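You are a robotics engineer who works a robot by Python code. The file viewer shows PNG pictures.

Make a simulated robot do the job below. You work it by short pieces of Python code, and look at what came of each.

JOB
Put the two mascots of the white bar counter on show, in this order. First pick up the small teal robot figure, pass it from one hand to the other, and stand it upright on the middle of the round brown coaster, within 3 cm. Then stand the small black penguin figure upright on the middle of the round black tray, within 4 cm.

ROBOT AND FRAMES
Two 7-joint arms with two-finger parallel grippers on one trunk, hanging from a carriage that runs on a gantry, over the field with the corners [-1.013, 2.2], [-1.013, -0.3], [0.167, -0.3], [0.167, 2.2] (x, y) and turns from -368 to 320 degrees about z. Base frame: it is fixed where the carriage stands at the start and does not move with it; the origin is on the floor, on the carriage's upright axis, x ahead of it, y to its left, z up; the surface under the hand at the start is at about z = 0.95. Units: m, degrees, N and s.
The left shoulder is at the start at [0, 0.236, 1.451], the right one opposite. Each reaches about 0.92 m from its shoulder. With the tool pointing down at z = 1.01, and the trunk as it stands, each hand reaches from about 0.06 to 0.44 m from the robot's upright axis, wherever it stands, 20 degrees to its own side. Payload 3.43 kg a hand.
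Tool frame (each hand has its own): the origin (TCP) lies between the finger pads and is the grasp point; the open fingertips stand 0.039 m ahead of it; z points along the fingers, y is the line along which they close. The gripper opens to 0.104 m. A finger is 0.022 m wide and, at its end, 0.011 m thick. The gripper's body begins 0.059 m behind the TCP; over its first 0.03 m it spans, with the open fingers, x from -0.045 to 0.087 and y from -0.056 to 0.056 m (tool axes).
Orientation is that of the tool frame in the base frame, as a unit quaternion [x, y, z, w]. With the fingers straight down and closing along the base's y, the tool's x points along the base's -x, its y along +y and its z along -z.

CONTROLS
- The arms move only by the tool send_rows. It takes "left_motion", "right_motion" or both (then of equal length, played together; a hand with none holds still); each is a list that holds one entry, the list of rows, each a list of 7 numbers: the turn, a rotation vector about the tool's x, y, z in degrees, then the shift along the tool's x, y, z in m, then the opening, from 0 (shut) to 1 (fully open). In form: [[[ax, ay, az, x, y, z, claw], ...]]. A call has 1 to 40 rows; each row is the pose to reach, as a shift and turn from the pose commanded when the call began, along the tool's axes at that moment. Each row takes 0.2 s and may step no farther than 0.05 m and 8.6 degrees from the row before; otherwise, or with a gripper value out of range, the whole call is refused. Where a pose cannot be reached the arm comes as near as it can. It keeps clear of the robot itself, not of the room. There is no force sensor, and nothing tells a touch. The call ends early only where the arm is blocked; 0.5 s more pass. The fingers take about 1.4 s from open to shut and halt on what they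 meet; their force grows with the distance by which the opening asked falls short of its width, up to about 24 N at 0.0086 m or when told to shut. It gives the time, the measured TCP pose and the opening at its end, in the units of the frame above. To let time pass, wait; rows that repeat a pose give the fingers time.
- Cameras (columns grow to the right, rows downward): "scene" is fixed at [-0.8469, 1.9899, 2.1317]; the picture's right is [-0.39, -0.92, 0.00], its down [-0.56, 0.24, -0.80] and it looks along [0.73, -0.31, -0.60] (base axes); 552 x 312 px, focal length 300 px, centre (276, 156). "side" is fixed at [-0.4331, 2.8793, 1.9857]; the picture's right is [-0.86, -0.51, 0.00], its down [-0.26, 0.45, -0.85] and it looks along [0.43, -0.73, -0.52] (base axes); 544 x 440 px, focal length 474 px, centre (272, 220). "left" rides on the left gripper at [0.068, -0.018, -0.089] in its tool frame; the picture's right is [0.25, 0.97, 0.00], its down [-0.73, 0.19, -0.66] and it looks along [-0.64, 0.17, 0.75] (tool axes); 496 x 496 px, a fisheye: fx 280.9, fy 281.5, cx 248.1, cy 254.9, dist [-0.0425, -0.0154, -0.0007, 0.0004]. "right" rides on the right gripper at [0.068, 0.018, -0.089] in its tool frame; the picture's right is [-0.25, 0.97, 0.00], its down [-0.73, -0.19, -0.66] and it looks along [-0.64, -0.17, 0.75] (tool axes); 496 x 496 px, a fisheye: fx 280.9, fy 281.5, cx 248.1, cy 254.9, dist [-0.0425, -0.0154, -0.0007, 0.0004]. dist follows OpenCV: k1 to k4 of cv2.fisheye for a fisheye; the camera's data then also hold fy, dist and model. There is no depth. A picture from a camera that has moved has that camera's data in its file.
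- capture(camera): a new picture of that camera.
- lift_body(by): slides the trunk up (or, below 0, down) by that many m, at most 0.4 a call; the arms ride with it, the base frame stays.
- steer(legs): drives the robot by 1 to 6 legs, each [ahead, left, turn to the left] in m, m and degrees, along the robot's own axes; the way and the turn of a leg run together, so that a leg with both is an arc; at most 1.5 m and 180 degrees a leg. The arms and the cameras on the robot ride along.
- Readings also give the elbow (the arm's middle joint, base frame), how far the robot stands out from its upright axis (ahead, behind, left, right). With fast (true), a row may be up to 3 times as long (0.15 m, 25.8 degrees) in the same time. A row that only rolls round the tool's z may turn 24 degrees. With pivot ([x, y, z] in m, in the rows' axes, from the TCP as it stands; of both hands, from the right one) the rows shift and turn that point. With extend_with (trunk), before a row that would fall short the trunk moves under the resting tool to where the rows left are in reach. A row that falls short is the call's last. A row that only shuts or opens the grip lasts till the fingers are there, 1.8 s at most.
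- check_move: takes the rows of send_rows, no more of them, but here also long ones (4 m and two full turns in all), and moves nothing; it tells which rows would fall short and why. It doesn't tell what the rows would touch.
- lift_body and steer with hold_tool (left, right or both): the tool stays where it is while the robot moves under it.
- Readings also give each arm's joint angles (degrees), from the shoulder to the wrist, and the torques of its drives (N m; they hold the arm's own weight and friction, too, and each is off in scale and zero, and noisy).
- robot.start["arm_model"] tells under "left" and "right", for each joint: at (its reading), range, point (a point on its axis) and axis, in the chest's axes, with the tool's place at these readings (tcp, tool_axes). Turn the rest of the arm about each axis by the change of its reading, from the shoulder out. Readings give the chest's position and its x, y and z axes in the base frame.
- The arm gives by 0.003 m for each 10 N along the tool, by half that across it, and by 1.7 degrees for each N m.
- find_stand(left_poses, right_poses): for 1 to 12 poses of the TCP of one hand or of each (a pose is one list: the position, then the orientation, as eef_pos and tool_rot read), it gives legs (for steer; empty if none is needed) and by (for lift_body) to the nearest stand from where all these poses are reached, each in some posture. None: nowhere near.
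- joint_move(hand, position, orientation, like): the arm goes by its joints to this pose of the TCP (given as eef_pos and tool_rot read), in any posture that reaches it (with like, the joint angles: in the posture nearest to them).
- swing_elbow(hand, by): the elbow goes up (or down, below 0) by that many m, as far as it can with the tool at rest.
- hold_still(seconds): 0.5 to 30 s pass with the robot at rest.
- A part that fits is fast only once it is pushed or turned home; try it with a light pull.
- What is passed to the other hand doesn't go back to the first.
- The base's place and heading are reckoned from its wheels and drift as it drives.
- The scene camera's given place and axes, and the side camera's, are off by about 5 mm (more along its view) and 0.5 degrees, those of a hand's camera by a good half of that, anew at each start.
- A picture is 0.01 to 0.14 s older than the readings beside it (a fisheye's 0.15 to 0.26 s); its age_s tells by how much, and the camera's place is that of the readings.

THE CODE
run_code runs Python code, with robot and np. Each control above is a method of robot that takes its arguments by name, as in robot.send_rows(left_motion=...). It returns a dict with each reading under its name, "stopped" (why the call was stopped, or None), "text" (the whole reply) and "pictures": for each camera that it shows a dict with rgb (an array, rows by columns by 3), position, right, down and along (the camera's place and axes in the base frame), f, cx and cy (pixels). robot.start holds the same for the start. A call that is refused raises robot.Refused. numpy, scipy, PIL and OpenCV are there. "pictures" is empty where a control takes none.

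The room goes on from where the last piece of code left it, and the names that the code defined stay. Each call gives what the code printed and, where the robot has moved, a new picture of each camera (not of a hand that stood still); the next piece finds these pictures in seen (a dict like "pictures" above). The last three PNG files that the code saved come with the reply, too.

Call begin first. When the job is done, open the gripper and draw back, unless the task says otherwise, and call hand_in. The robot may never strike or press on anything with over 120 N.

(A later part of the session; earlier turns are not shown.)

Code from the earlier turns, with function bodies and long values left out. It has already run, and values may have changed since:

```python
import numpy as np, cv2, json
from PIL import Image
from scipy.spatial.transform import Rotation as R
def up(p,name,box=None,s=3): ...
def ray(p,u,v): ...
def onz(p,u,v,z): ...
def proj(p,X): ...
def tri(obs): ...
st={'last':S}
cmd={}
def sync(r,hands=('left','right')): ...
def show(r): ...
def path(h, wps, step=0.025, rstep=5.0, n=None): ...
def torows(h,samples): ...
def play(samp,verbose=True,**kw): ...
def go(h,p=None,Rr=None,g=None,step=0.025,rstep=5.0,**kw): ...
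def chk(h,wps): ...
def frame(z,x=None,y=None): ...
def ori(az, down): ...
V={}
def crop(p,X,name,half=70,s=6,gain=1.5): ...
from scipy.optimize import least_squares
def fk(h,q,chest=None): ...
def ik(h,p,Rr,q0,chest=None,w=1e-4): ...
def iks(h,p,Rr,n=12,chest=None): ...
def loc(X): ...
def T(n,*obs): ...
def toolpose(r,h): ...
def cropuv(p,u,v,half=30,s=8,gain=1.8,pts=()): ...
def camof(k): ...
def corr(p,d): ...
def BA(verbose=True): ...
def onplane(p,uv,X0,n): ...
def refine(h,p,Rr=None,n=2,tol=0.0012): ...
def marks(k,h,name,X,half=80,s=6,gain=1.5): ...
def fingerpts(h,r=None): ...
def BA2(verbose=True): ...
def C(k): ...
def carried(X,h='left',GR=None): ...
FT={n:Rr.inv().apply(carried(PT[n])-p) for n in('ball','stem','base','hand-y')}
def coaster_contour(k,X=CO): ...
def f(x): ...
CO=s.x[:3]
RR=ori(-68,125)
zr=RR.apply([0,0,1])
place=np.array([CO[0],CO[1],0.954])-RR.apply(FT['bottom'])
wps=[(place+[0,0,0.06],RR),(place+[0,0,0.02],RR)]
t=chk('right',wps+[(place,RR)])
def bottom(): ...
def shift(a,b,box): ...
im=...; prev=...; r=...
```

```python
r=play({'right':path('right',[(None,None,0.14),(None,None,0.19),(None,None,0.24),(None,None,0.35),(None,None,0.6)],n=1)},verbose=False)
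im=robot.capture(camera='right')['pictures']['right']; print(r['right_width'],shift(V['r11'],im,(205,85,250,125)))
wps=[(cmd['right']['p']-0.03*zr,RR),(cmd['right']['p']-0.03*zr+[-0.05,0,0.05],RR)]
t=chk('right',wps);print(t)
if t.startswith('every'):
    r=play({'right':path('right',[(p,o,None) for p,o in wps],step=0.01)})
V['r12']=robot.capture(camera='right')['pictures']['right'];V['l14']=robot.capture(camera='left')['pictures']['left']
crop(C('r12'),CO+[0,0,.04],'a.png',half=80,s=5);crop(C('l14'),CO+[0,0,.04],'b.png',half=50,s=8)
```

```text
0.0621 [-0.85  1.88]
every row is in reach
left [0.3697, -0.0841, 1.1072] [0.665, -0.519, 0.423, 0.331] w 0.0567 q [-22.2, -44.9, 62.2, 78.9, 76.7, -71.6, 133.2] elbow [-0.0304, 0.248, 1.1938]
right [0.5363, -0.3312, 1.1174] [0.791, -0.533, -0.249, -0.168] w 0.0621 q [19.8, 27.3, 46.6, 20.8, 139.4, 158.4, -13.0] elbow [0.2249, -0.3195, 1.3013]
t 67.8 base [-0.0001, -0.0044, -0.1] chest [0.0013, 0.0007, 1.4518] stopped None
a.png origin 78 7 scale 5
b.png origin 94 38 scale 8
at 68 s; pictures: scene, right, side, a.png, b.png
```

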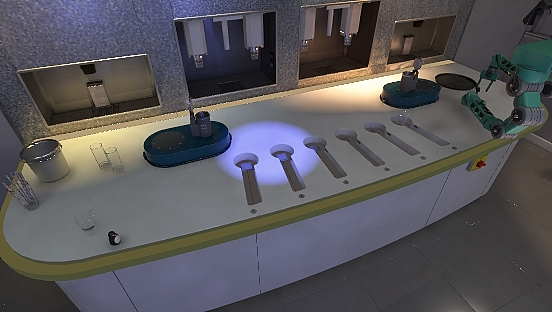

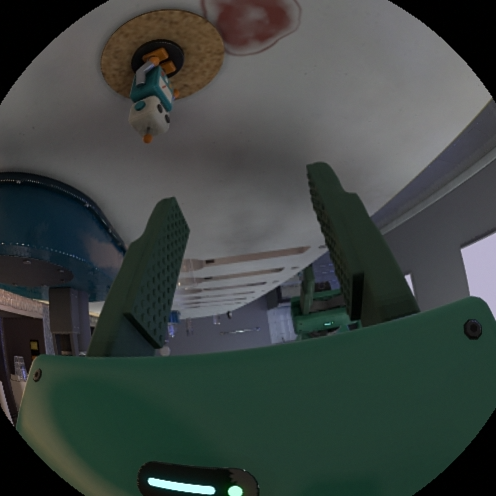

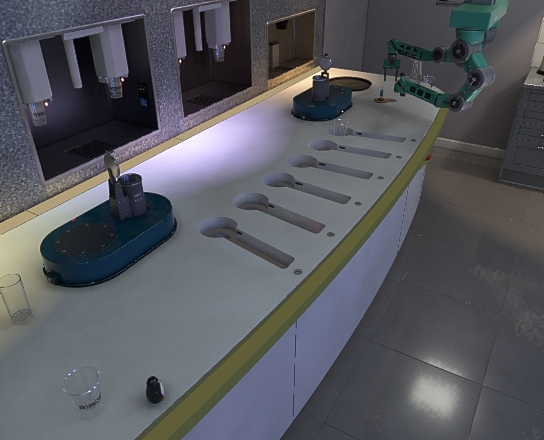

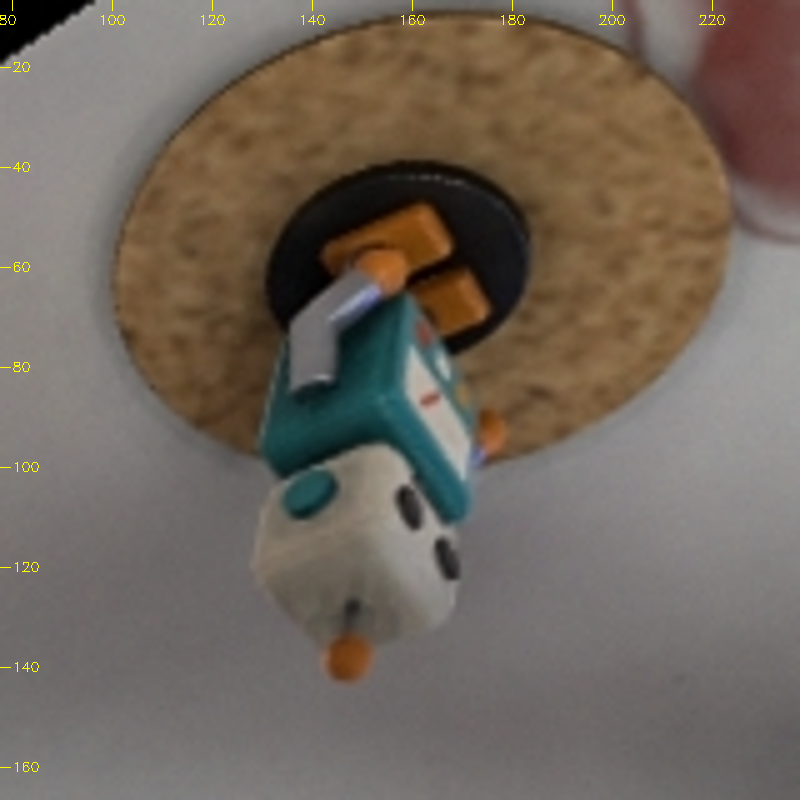

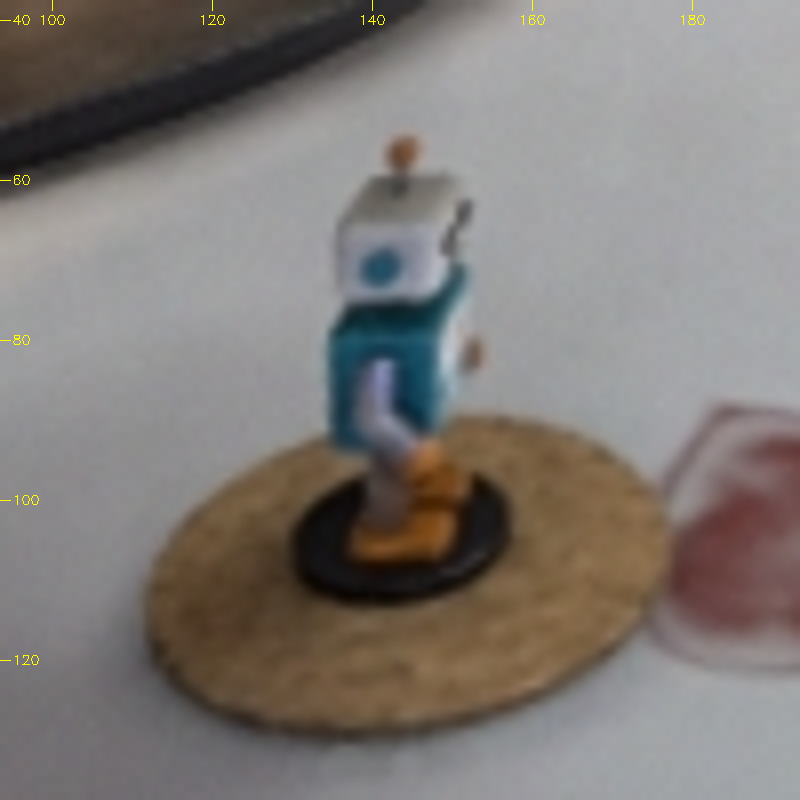

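```python
print('ball',tri([(C('r12'),147,138.3),(C('l14'),143.8,56.3)]))
up(V['l2'],'a.png',(50,0,400,150),4);up(V['l11'],'b.png',(20,0,200,100),6);up(V['l7'],'c.png',(30,0,420,130),3.5)
```

```text
ball (array([ 0.579 , -0.3102,  1.0459]), [0.00022167101394647294, 0.00022167101394646865])
at 68 s; pictures: a.png, b.png, c.png
```

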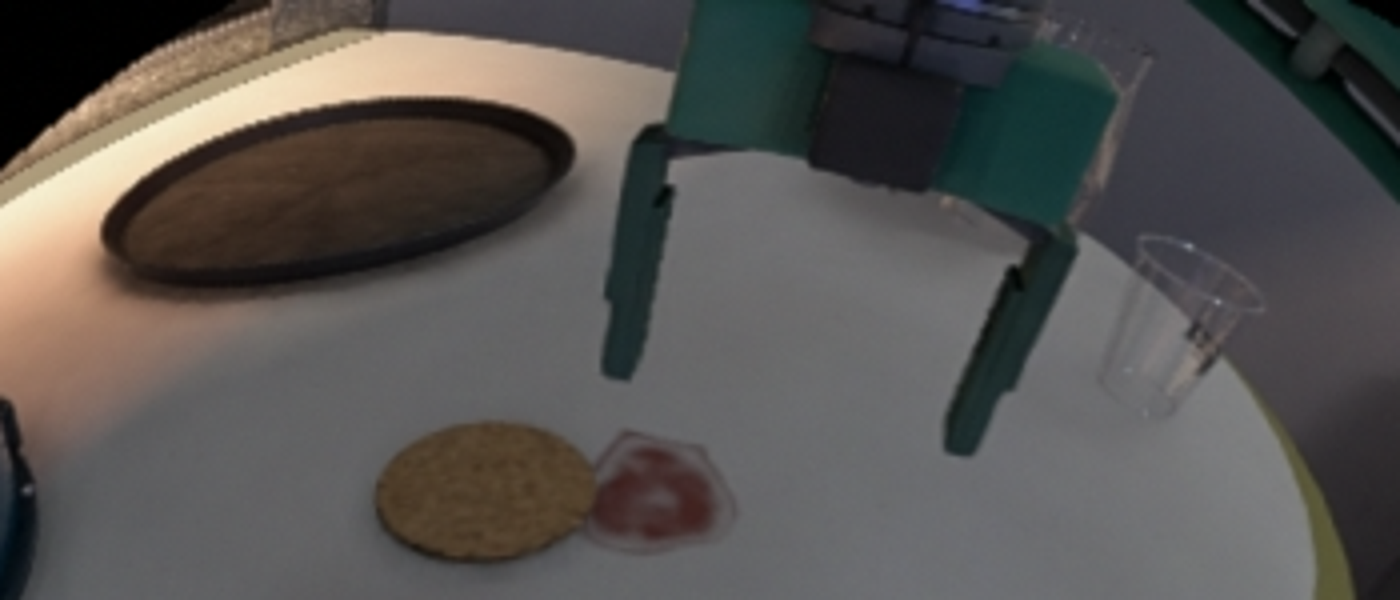

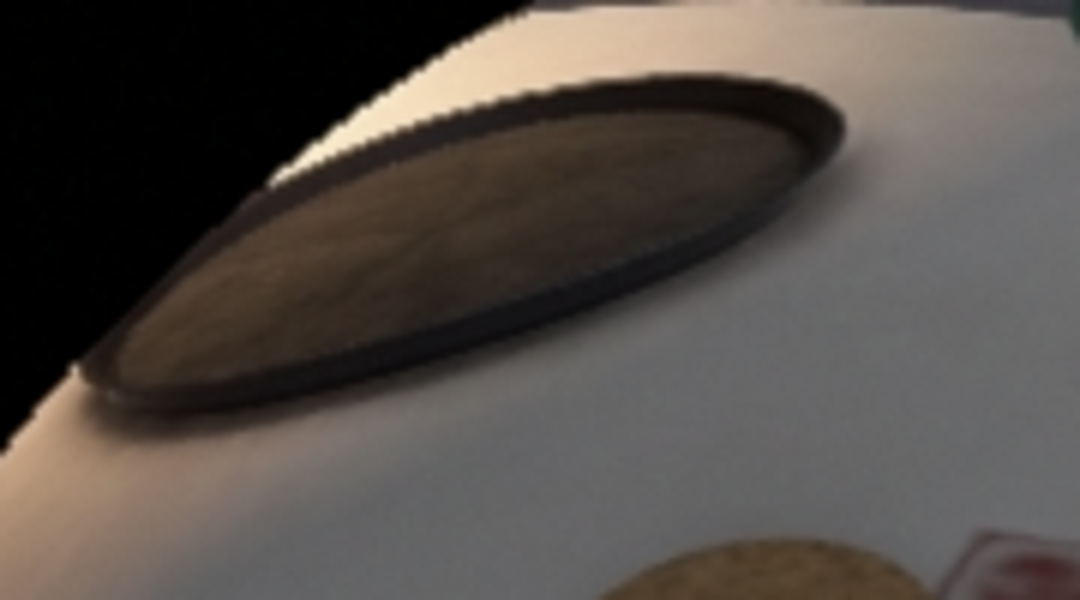

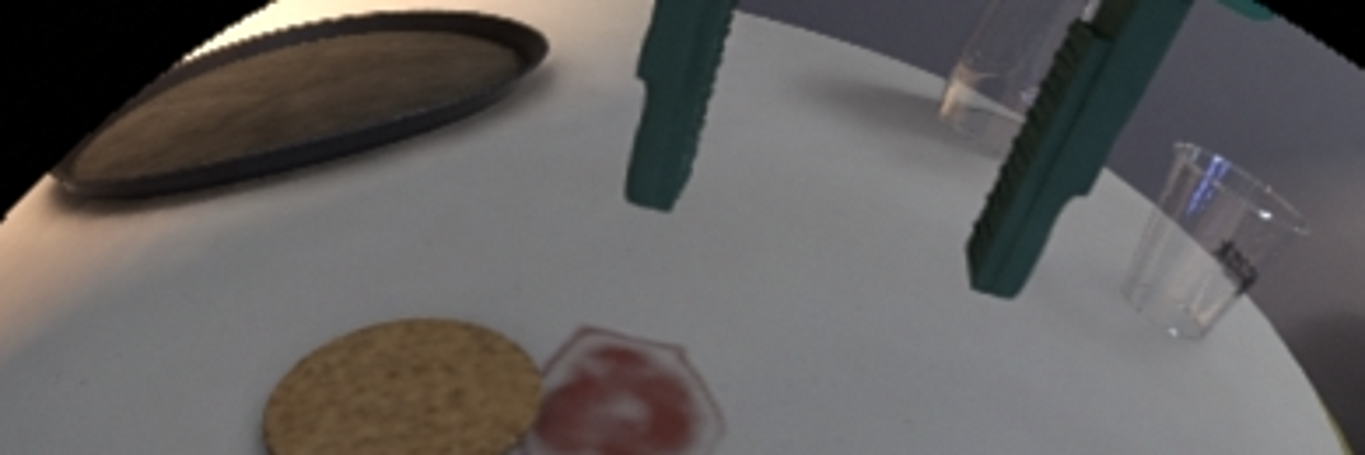

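```python
rim={'l2':[(50+x/4-.5,y/4-.5) for x,y in((100,235),(130,187),(200,145),(300,112),(430,97),(520,107),(565,130),(577,153))],
     'l11':[(20+x/6-.5,y/6-.5) for x,y in((80,372),(270,190),(400,130),(550,90),(690,74),(790,86),(846,128))],
     'l7':[(30+x/3.5-.5,y/3.5-.5) for x,y in((180,62),(280,27),(410,11),(500,18),(549,47))]}
def f(x): return np.concatenate([[np.hypot(*(onz(C(k),*q,x[2])[:2]-x[:2]))-x[3] for q in rim[k]] for k in rim])*1000
s=least_squares(f,[.93,-.55,.97,.17],x_scale=.01);print(s.x,np.round(s.fun,1))
print('mat centre',onz(C('l2'),50+335/4,187/4,.955),onz(C('l11'),20+440/6,238/6,.955))
print('pitcher',onz(C('l7'),30+990/3.5,130/3.5,.95),'cup',onz(C('l7'),30+1165/3.5,315/3.5,.95))
TR=np.array([s.x[0],s.x[1],.955])
for h in('left','right'):
  for az,dn in((0,90),(180,90),(-20,60),(-20,45)):
    o=ori(az,dn); poses=[[*map(float,TR+[0,0,z]),*map(float,o.as_quat())] for z in(.05,.15)]
    try:
        r=robot.find_stand(**{h+'_poses':poses}); print(h,az,dn,r['text'] if r else r)
    except Exception as e: print(h,az,dn,e)
```

```text
[ 0.845  -0.4716  1.0039  0.154 ] [ 1.6  2.2 -0.6 -3.5 -0.6  3.5  0.2 -1.8  0.6 -3.7  2.4  1.1  3.8 -0.8
 -4.3 -3.7  3.9 -2.9  0.3  2.2]
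mat centre [ 0.8956 -0.5198  0.955 ] [ 0.9049 -0.5197  0.955 ]
pitcher [ 0.5298 -0.8691  0.95  ] cup [ 0.3519 -0.6783  0.95  ]
left 0 90 legs: [[0.1641, -0.3004, 0.0], [0.0, 0.0, -60.0]]
by: -0.2
left 180 90 legs: [[0.1641, -0.3004, 0.0], [0.0, 0.0, -60.0]]
by: -0.2
left -20 60 legs: [[0.1641, -0.225, 0.0], [0.0, 0.0, -60.0]]
by: 0.0
left -20 45 legs: [[0.1641, -0.3004, 0.0], [0.0, 0.0, -30.0]]
by: -0.1
right 0 90 legs: [[0.1641, -0.225, 0.0], [0.0, 0.0, 30.0]]
by: -0.2
right 180 90 legs: [[0.1641, -0.225, 0.0], [0.0, 0.0, 30.0]]
by: -0.2
right -20 60 legs: [[0.1641, -0.075, 0.0], [0.0, 0.0, 15.0]]
by: -0.1
right -20 45 legs: [[0.1641, -0.075, 0.0]]
by: -0.2
at 68 s; pictures: scene, side
```

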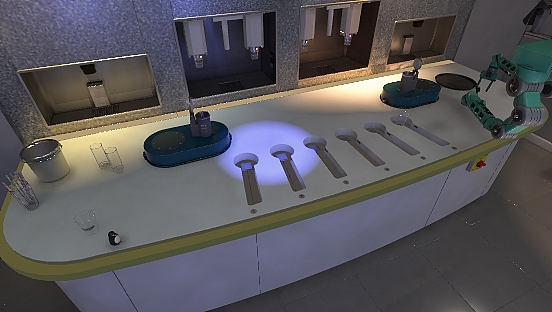

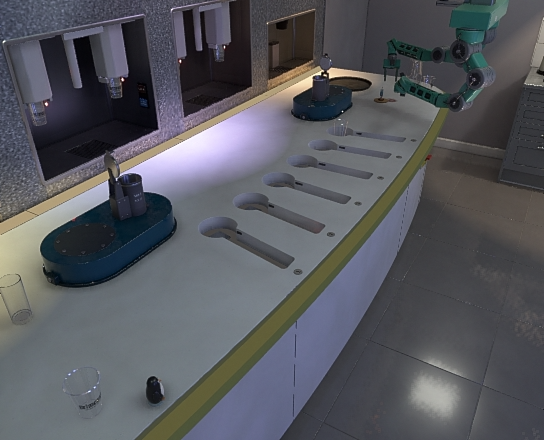

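```python
wl=[([0.35,0.0,1.2],ori(-70,25)),([0.36,0.16,1.25],ori(-50,20))]
wr=[([0.46,-0.34,1.14],ori(-68,105)),([0.42,-0.32,1.16],ori(-40,80)),([0.44,-0.27,1.17],ori(0,50))]
for h,w in(('left',wl),('right',wr)):
    print(chk(h,w)); q=st['last'][h+'_joint angles']
    for p,o in w:
        q,e=ik(h,np.array(p),o,q); print(np.round(q),round(e,4),np.round(fk(h,q)[2][3],2))
```

```text
every row is in reach
[-11. -60.  66. 101.  80. -85. 145.] 0.0 [-0.08  0.25  1.21]
[ 19. -65.  60. 116.  92. -95. 147.] 0.0 [-0.11  0.2   1.22]
every row is in reach
[ 18. -10.  78.  40. 122. 160. -16.] 0.0 [ 0.13 -0.28  1.27]
[  9. -33.  75.  77. 118. 143. -27.] 0.0 [ 0.05 -0.24  1.22]
[  7. -45.  57. 107. 156.  94. -34.] 0.0 [-0.04 -0.23  1.19]
at 68 s; pictures: scene, side
```

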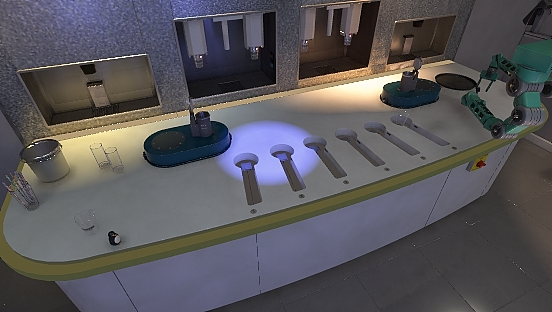

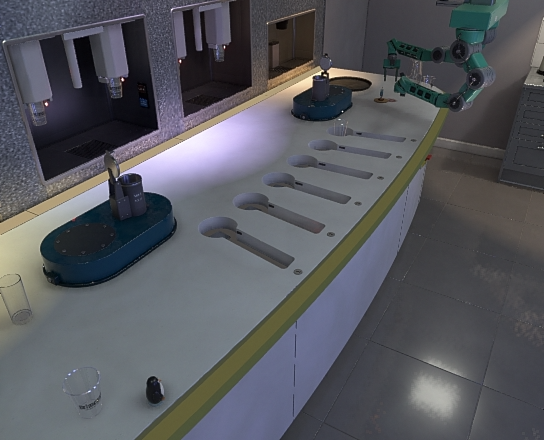

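```python
r=play({'left':path('left',[(p,o,1.0) for p,o in wl])},verbose=False)
r=play({'right':path('right',[(p,o,None) for p,o in wr],step=0.02)})
V['r13']=robot.capture(camera='right')['pictures']['right']
print(r['stands out'])
```

```text
left [0.3586, 0.1595, 1.2512] [0.744, -0.344, 0.519, 0.242] w 0.1037 q [18.7, -66.7, 64.1, 117.1, 91.4, -96.2, 150.2] elbow [-0.1104, 0.1991, 1.2026]
right [0.4395, -0.268, 1.1695] [0.94, 0.001, 0.343, 0.001] w 0.0621 q [6.1, -55.6, 73.1, 99.7, 156.4, 92.5, -33.3] elbow [-0.0483, -0.232, 1.1971]
t 76.0 base [-0.0001, -0.0044, -0.1] chest [0.0004, 0.0001, 1.4288] stopped None
[0.468, 0.222, 0.364, 0.331]
at 76 s; pictures: scene, right, left, side
```

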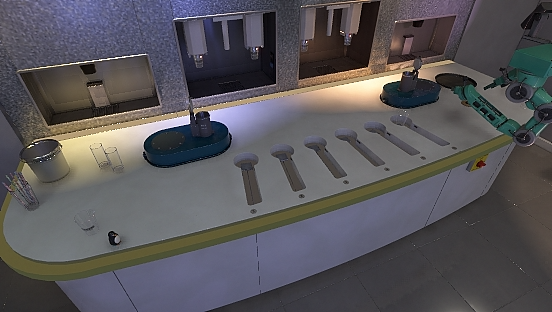

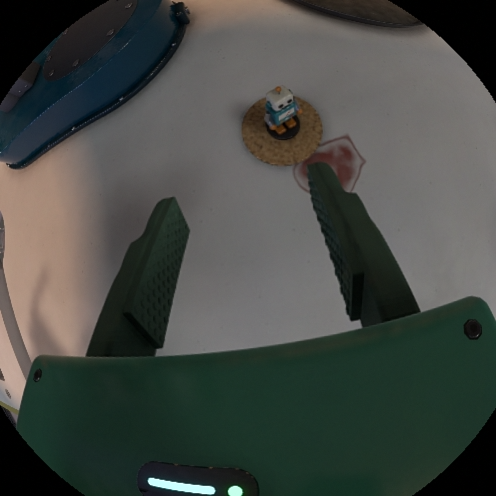

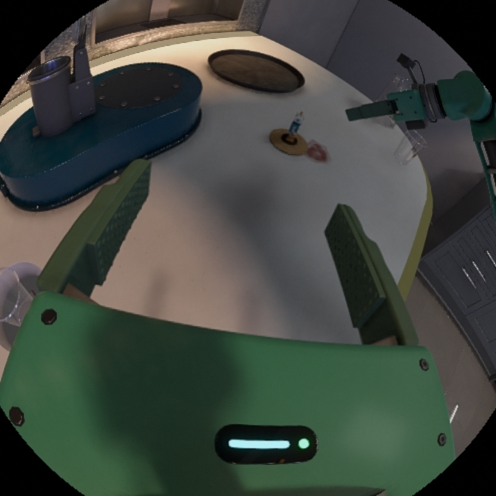

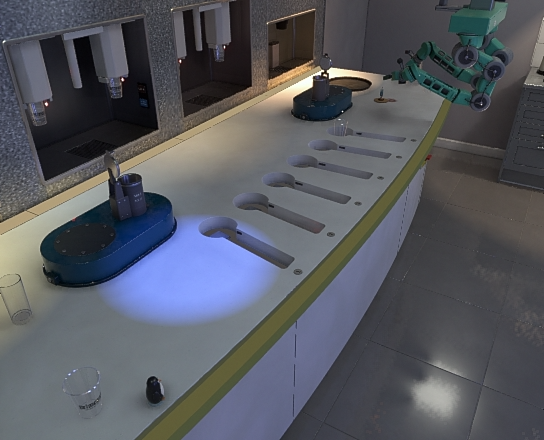

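```python
r=robot.steer(legs=[[-0.36,0.2,0],[0,1.2,0]]); sync(r); show(r)
```

```text
left [-0.0142, 1.5569, 1.25] [0.747, -0.338, 0.521, 0.237] w 0.1037 q [18.7, -66.7, 64.1, 117.1, 91.4, -96.2, 150.2] elbow [-0.4824, 1.5909, 1.2003]
right [0.0762, 1.1307, 1.1697] [0.94, 0.008, 0.342, -0.001] w 0.0621 q [6.2, -55.5, 73.1, 99.7, 156.4, 92.5, -33.3] elbow [-0.4126, 1.1606, 1.1952]
t 84.2 base [-0.3707, 1.3947, 0.7] chest [-0.368, 1.3928, 1.429] stopped None
at 84 s; pictures: scene, right, left, side
```

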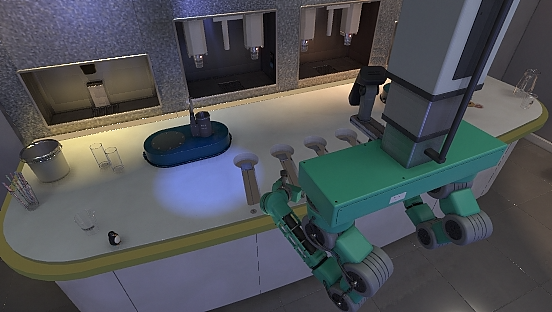

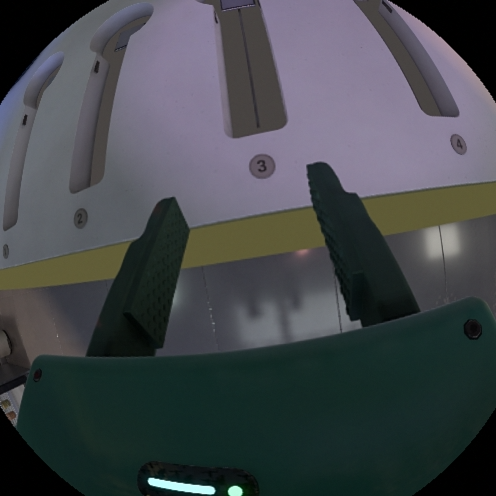

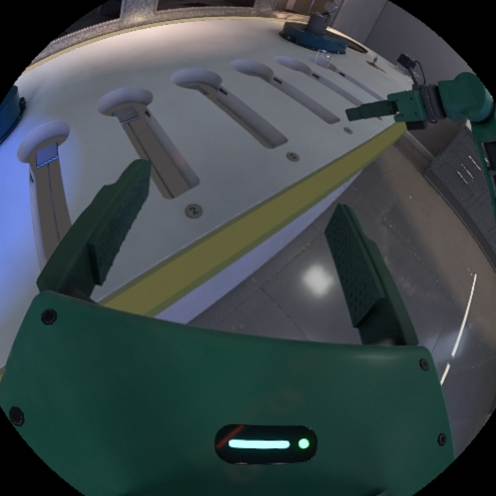

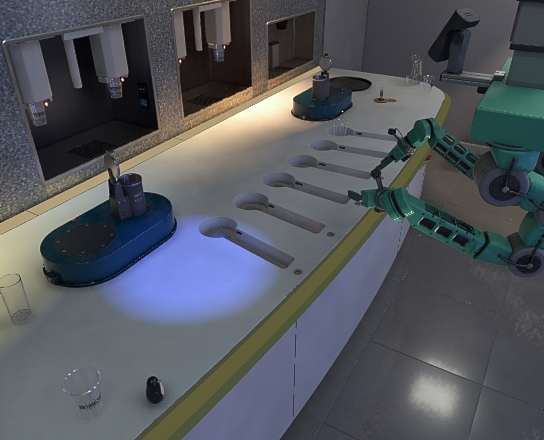

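```python
def legto(x,y):
    bx,by,bh=st['last']['robot x, y, heading']; a=np.radians(bh); d=np.array([x-bx,y-by])
    return [float(d@[np.cos(a),np.sin(a)]),float(d@[-np.sin(a),np.cos(a)]),0.0]
r=robot.steer(legs=[legto(-0.36,2.17),[0,0,35-st['last']['robot x, y, heading'][2]]]); sync(r); show(r)
V['rp1']=robot.capture(camera='right')['pictures']['right']
crop(C('rp1'),[0.24,2.34,0.98],'a.png',half=70,s=6)
```

```text
left [-0.1489, 2.4854, 1.2503] [0.812, -0.109, 0.568, 0.078] w 0.1037 q [18.7, -66.7, 64.1, 117.2, 91.5, -96.2, 150.2] elbow [-0.557, 2.2535, 1.2008]
right [0.1607, 2.1781, 1.1685] [0.898, 0.278, 0.327, -0.1] w 0.0621 q [6.1, -55.5, 73.1, 99.6, 156.3, 92.6, -33.3] elbow [-0.2658, 1.935, 1.195]
t 89.9 base [-0.3526, 2.1507, 34.5] chest [-0.3545, 2.1515, 1.4287] stopped None
a.png origin 107 62 scale 6
at 90 s; pictures: scene, right, left, side, a.png
```

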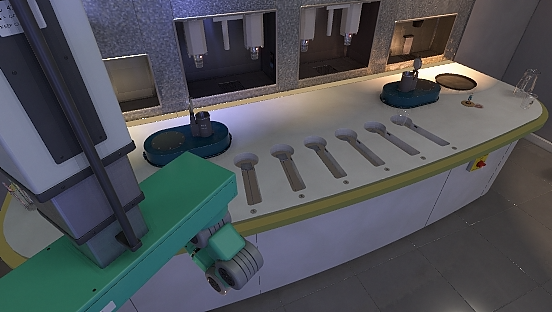

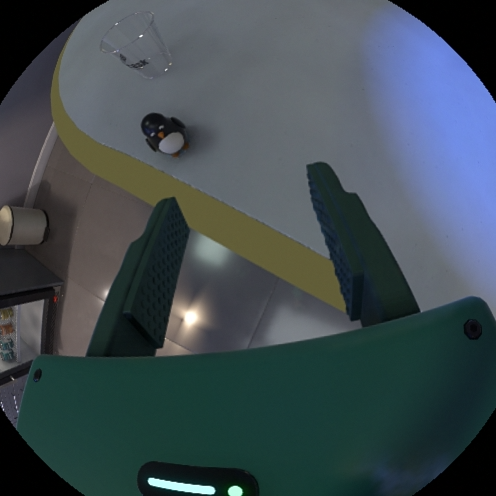

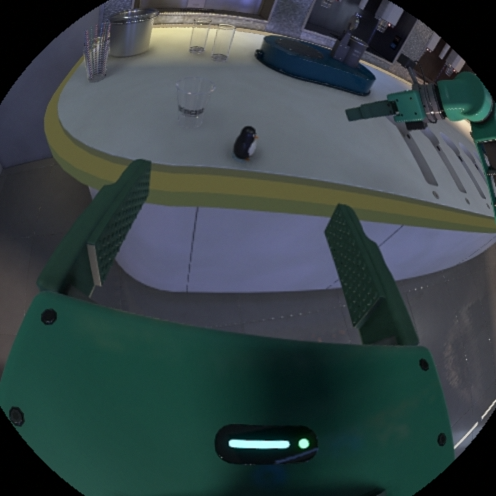

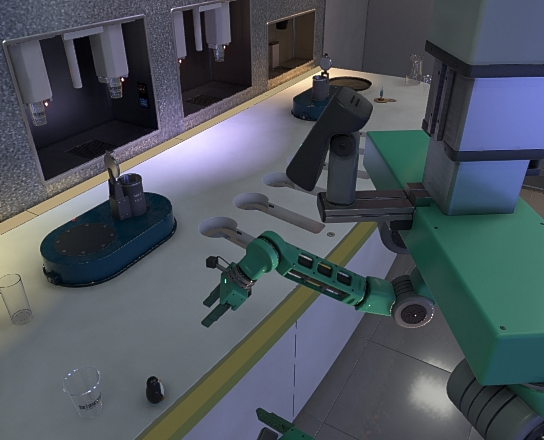

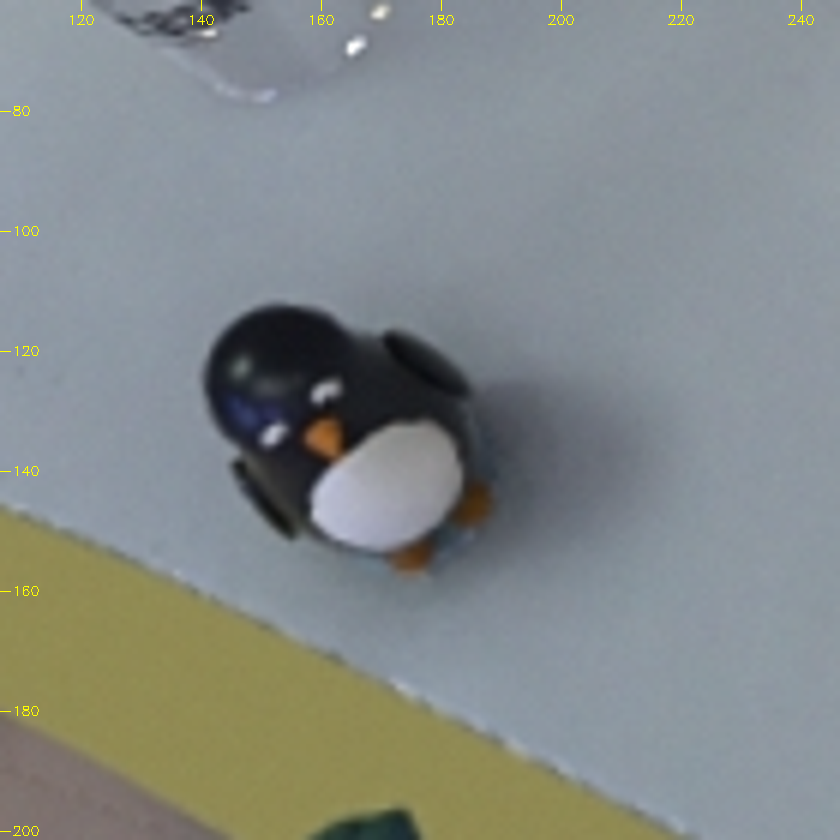

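```python
V['lp1']=robot.capture(camera='left')['pictures']['left']
Image.fromarray(cropuv(V['lp1'],246,143,25,14,2.5)).save('a.png')
for n,q,z in(('beak',(160.5,134.5),1.005),('eyeL',(152,133.8),1.012),('eyeR',(161,126.5),1.012),('footL',(175,154),.957),('footR',(185,145.5),.957),('wingL',(150.5,145),.985),('wingR',(178,122),.985),('head',(153.5,125),1.008)):
    print(n,onz(C('rp1'),*q,z))
print(tri([(C('rp1'),164,134.5),(C('lp1'),245.5,143)]))
```

```text
beak [0.2258 2.3439 1.005 ]
eyeL [0.2225 2.3509 1.012 ]
eyeR [0.2337 2.3437 1.012 ]
footL [0.2164 2.3413 0.957 ]
footR [0.2311 2.3329 0.957 ]
wingL [0.2138 2.3646 0.985 ]
wingR [0.2519 2.3417 0.985 ]
head [0.2343 2.3576 1.008 ]
(array([0.2316, 2.3512, 0.9886]), [0.0012414017119207873, 0.001241401711920423])
at 90 s; pictures: a.png
```

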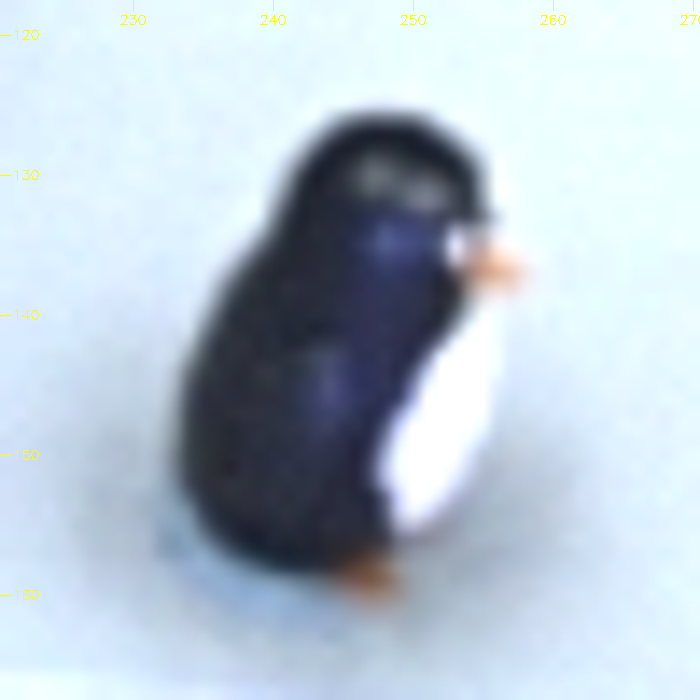

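```python
PG=np.array([0.233,2.353,0.95]); AP=59
RP=ori(AP,50); zp=RP.apply([0,0,1])
Gp=PG+[0,0,0.035]
wps=[(Gp-0.13*zp,RP),(Gp-0.0*zp,RP),(Gp+[0,0,.15],RP)]
t=chk('right',wps);print(t); q=st['last']['right_joint angles']
for p,o in wps:
    q,e=ik('right',np.array(p),o,q); print(np.round(q),round(e,4),np.round(fk('right',q)[2][3],2))
if t.startswith('every'):
    r=go('right',wps[0][0],RP,g=1.0,step=0.015,rstep=3)
    V['rp2']=robot.capture(camera='right')['pictures']['right']
    crop(C('rp2'),Gp,'a.png',half=55,s=8,gain=1.8)
```

```text
right hand would fall short: row 1, 2, 3 (row 1: joint 5 at its end (1 is at the shoulder); short by 0.023 m and 4.0 degrees; another posture of the arm reaches the last pose; with extend_with the robot looks for a place from which the rows are in reach)
[  2.   9. -13. 123. 164. 100. -54.] 0.0078 [-0.18  1.98  1.11]
[ -5.  18. -13.  98. 164.  80. -41.] 0.0251 [-0.14  2.02  1.12]
[ -2.  19.  -3. 106. 163. 102. -51.] 0.0 [-0.11  2.04  1.13]
at 90 s; pictures: scene, side
```

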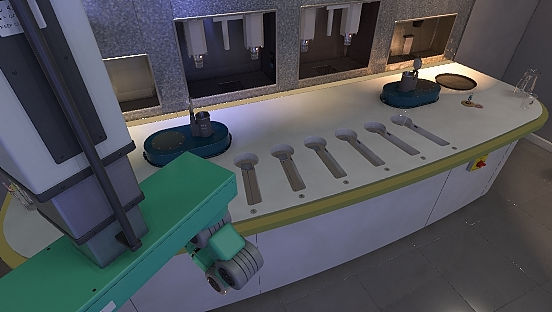

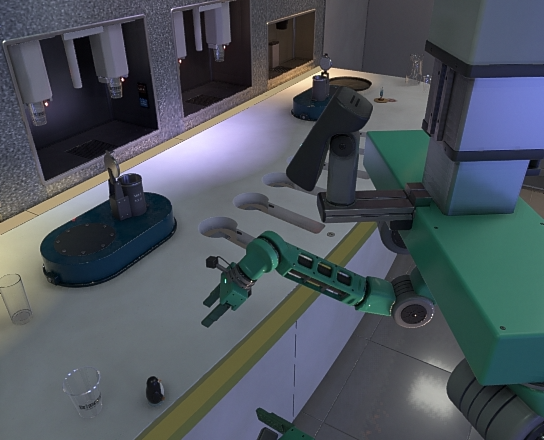

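```python
def chest_at(x,y,hd,z): return (np.array([x,y,z]),R.from_euler('z',hd,degrees=True).as_matrix())
TR=np.array([0.90,-0.52,0.955])
for dn in(45,60):
    print('== down',dn,'grasp'); iks('right',Gp,ori(AP,dn),n=10)
    print('place'); iks('right',TR+[0,0,.035],ori(0,dn),n=10,chest=chest_at(0.16,-0.29,20,1.40))
```

```text
== down 45 grasp
[  -1.  -23.   92.    8. -164.   44.  -51.] zs [1.279 1.257 1.193 1.137 1.087] elbow [-0.14  2.02  1.26]
[  -1.  -23.   92.    8. -164.   44.  -51.] zs [1.279 1.257 1.193 1.137 1.087] elbow [-0.14  2.02  1.26]
place
[ 21.   3.  31.  65. 164.  62. -18.] zs [1.239 1.125 1.105 1.142 1.092] elbow [ 0.37 -0.51  1.12]
[ 21.   7.  22.  71. 163.  64. -19.] zs [1.24  1.116 1.099 1.142 1.092] elbow [ 0.37 -0.51  1.12]
[  21.   -7.   60.   39.   15.  -54. -167.] zs [1.24  1.171 1.136 1.142 1.092] elbow [ 0.37 -0.51  1.17]
[  21.   -5.   53.   46.   16.  -56. -166.] zs [1.239 1.157 1.127 1.142 1.092] elbow [ 0.37 -0.51  1.16]
== down 60 grasp
place
[ 21.   9.  41.  47. 158.  79. -23.] zs [1.24  1.166 1.144 1.176 1.115] elbow [ 0.41 -0.51  1.17]
[ 21.  14.  27.  59. 157.  83. -25.] zs [1.243 1.146 1.131 1.176 1.115] elbow [ 0.42 -0.51  1.15]
[  21.    5.   58.   30.   21.  -73. -161.] zs [1.239 1.198 1.165 1.176 1.115] elbow [ 0.42 -0.51  1.2 ]
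[  21.   15.   26.   59.   24.  -83. -157.] zs [1.243 1.146 1.13  1.176 1.115] elbow [ 0.42 -0.51  1.15]
at 90 s; pictures: none, as the robot has not moved
```

```python
RP=ori(AP,55); zp=RP.apply([0,0,1])
q=st['last']['right_joint angles']; ch=chest_at(-0.13,1.90,65,1.43)
ok=True
for p in (Gp-0.13*zp,Gp-0.013*zp,Gp+[0,0,.15]):
    q,e=ik('right',p,RP,q,chest=ch); print(np.round(q),round(e,4),np.round(fk('right',q,ch)[2][3],2)); ok&=e<1e-3
if ok:
    r=robot.steer(legs=[legto(-0.13,1.90),[0,0,65-st['last']['robot x, y, heading'][2]]]); sync(r); show(r)
    V['rp2']=robot.capture(camera='right')['pictures']['right'];V['lp2']=robot.capture(camera='left')['pictures']['left']
    crop(C('rp2'),Gp,'a.png',half=55,s=8,gain=1.8)
```

```text
[-18. -37.  68.  78. 139.  91.  -4.] 0.0 [0.09 1.82 1.18]
[-14. -22.  60.  57. 146.  73.   3.] 0.0 [0.1  1.87 1.18]
[-14. -20.  69.  63. 140.  95. -10.] 0.0 [0.1  1.89 1.2 ]
left [-0.1103, 2.2774, 1.2516] [0.814, 0.103, 0.568, -0.071] w 0.1037 q [18.7, -66.7, 64.1, 117.1, 91.4, -96.2, 150.2] elbow [-0.3508, 1.8755, 1.2035]
right [0.3091, 2.166, 1.1692] [0.796, 0.498, 0.291, -0.18] w 0.0621 q [6.2, -55.5, 73.1, 99.7, 156.4, 92.5, -33.3] elbow [0.062, 1.7438, 1.1955]
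t 93.7 base [-0.1248, 1.886, 64.4] chest [-0.1248, 1.8876, 1.4292] stopped None
a.png origin 77 106 scale 8
at 94 s; pictures: scene, right, left, side, a.png
```

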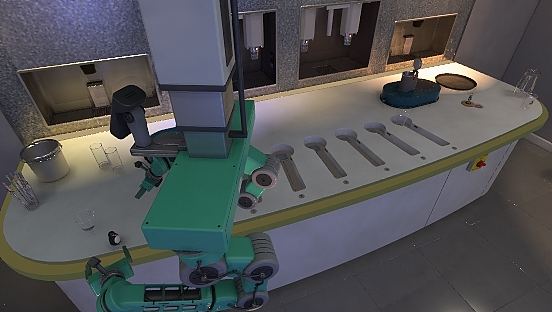

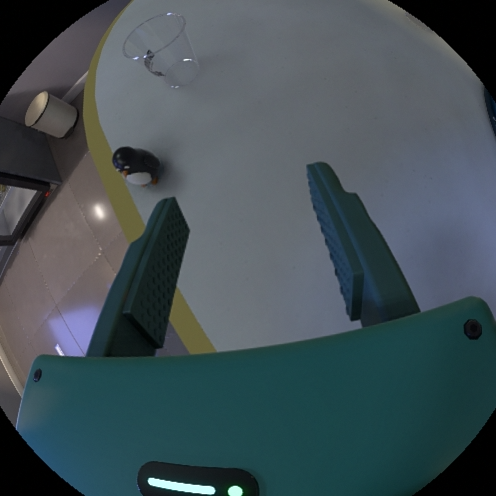

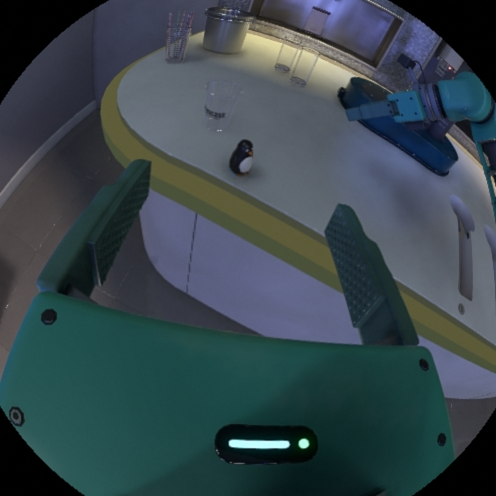

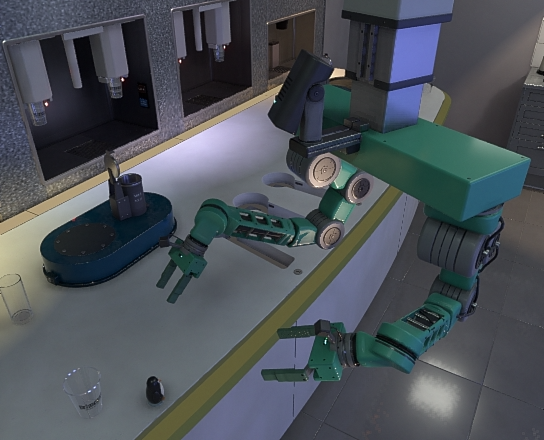

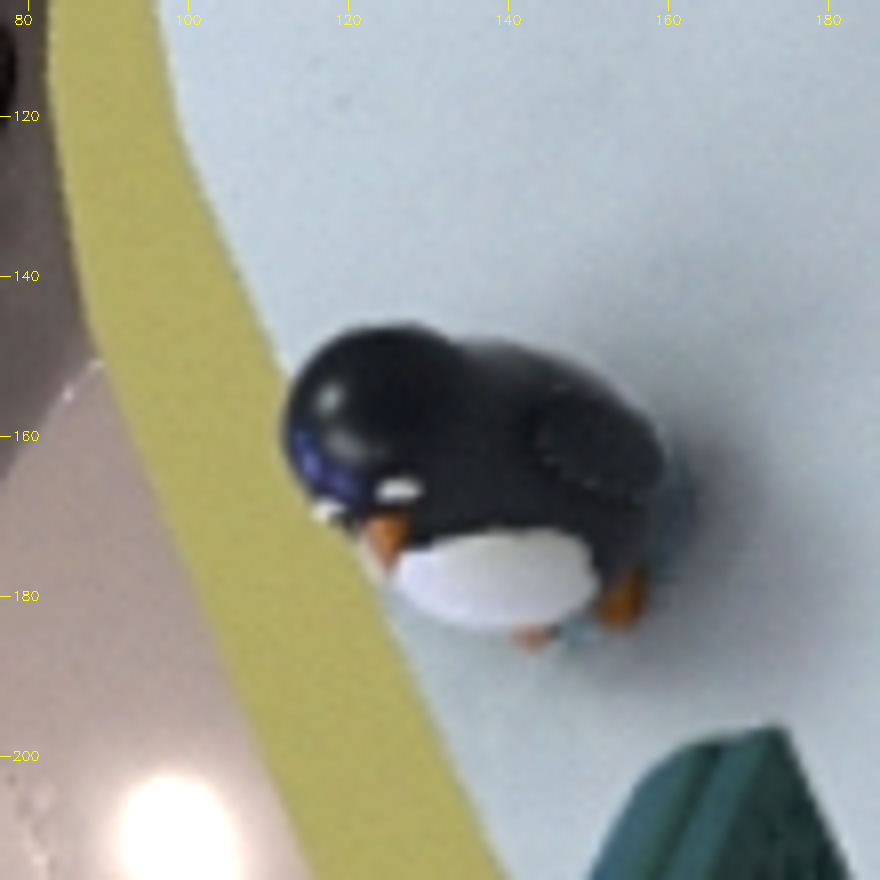

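```python
print(tri([(C('rp2'),136,163),(C('lp2'),242,158)]))
wps=[(Gp-0.11*zp,RP),(Gp-0.013*zp,RP),(Gp+[0,0,.15],RP)]
t=chk('right',wps);print(t)
if t.startswith('every'):
    r=go('right',wps[0][0],RP,g=1.0,step=0.015,rstep=3)
    V['rp3']=robot.capture(camera='right')['pictures']['right']
    crop(C('rp3'),Gp,'a.png',half=55,s=8,gain=1.8)
Image.fromarray(cropuv(V['lp2'],242,158,25,14,2.2)).save('b.png')
```

```text
(array([0.2374, 2.3415, 0.9888]), [0.0020683183968001743, 0.0020683183968004345])
every row is in reach
left [-0.1105, 2.2775, 1.2517] [0.814, 0.103, 0.567, -0.07] w 0.1037 q [18.7, -66.7, 64.1, 117.2, 91.4, -96.2, 150.2] elbow [-0.3508, 1.8755, 1.2035]
right [0.2012, 2.2981, 1.0754] [0.829, 0.47, 0.264, -0.148] w 0.1035 q [-19.0, -30.6, 64.5, 72.9, 139.9, 88.6, -2.3] elbow [0.0903, 1.8222, 1.1786]
t 97.0 base [-0.1248, 1.8861, 64.4] chest [-0.1248, 1.8877, 1.4292] stopped None
a.png origin 189 91 scale 8
at 97 s; pictures: scene, right, side, a.png, b.png
```

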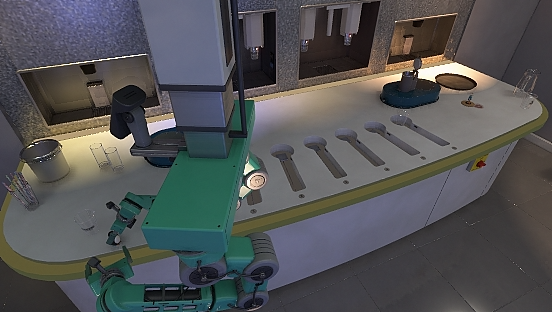

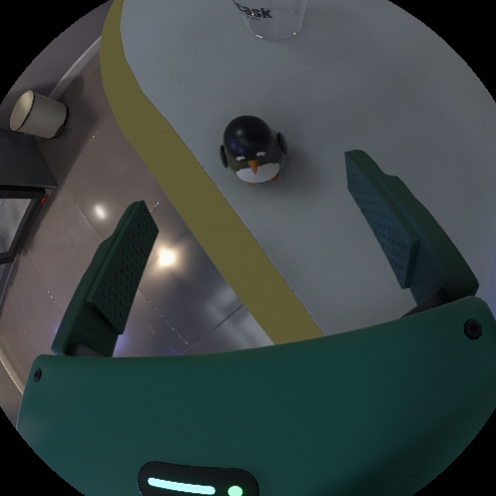

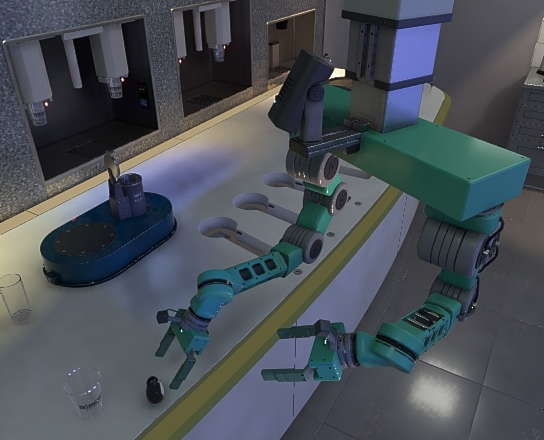

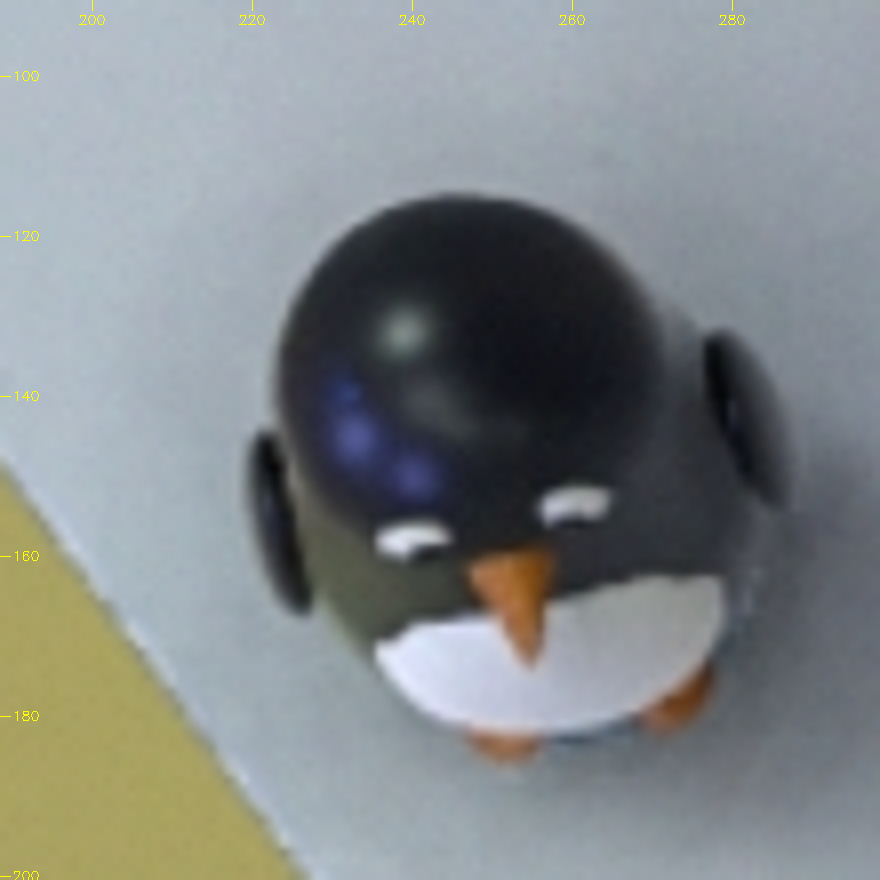

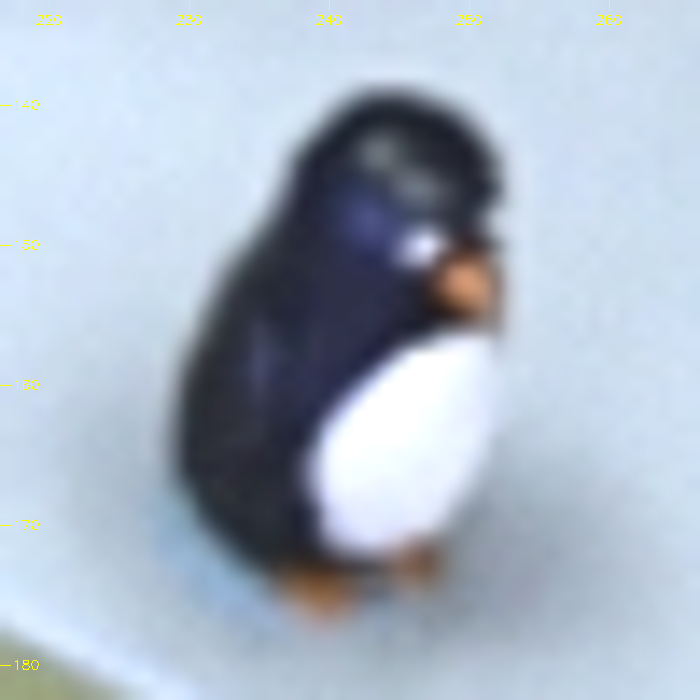

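```python
up_=np.array([np.cos(np.radians(AP)),np.sin(np.radians(AP)),0]); lf=np.array([-up_[1],up_[0],0])
def T2(n,*obs):
    X,e=tri([(C(k),*q) for k,q in obs]); d=X-PG; print(n,X,np.round([d@up_,d@lf],4),np.round(e,4)); return X
hd=T2('head',('rp2',(125,159.3)),('rp3',(247,138.7)),('lp2',(244.7,146.3)))
T2('beak tip',('rp2',(125,176.5)),('rp3',(254.7,174)))
T2('eyeL',('rp2',(117.3,169.5)),('rp3',(240.3,158)),('lp2',(246.4,150)))
T2('eyeR',('rp2',(126.3,166.7)),('rp3',(260.3,153.5)))
T2('footR',('rp2',(154,181)),('rp3',(273,178)),('lp2',(246,172.7)))
T2('footL',('rp2',(143,184.5)),('rp3',(251.5,182.5)),('lp2',(239,175)))
wr_=T2('wingR',('rp2',(151.5,161)),('rp3',(282,142.7)))
for q in((223.3,155.7),(282,142.7),(219.7,155),(286.3,142)):
    X=onz(C('rp3'),*q,wr_[2]); d=X-PG; print(X,np.round([d@up_,d@lf],4))
print('head r',np.linalg.norm(onz(C('rp3'),223,138.7,hd[2])-onz(C('rp3'),271,138.7,hd[2]))/2)
```

```text
head [0.2364 2.3426 1.0174] [-0.0071 -0.0083] [0.0021 0.0027 0.0013]
beak tip [0.2235 2.3271 1.0093] [-0.0271 -0.0052] [0.0001 0.0001]
eyeL [0.2241 2.3357 1.0216] [-0.0195 -0.0013] [0.0011 0.0019 0.001 ]
eyeR [0.234  2.3323 1.0159] [-0.0172 -0.0116] [0.0006 0.0006]
footR [0.2344 2.3238 0.9564] [-0.0243 -0.0163] [0.0008 0.0018 0.0014]
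footL [0.2193 2.3329 0.9568] [-0.0243  0.0014] [0.0017 0.002  0.0009]
wingR [0.2544 2.3356 0.981 ] [-0.0039 -0.0272] [0.0013 0.0013]
[0.2172 2.36   0.981 ] [-0.0021  0.0171]
[0.2553 2.3366 0.981 ] [-0.0025 -0.0275]
[0.2157 2.3624 0.981 ] [-0.0008  0.0197]
[0.258  2.3349 0.981 ] [-0.0027 -0.0307]
head r 0.014841832009550858
at 97 s; pictures: none, as the robot has not moved
```

```python
print(onz(C('rp3'),247,138.7,1.017))
PG=np.array([0.2362,2.3470,0.95]); Gp=PG+[0,0,0.034]
r=go('right',Gp-0.06*zp,RP,g=0.8,step=0.01,verbose=False); refine('right',Gp-0.06*zp)
V['rp4']=robot.capture(camera='right')['pictures']['right']; V['lp3']=robot.capture(camera='left')['pictures']['left']
crop(C('rp4'),Gp,'a.png',half=70,s=6,gain=1.8)
```

```text
[0.2352 2.3452 1.017 ]
right err [-0.0004  0.0007 -0.0009]
a.png origin 174 104 scale 6
at 100 s; pictures: scene, right, side, a.png
```

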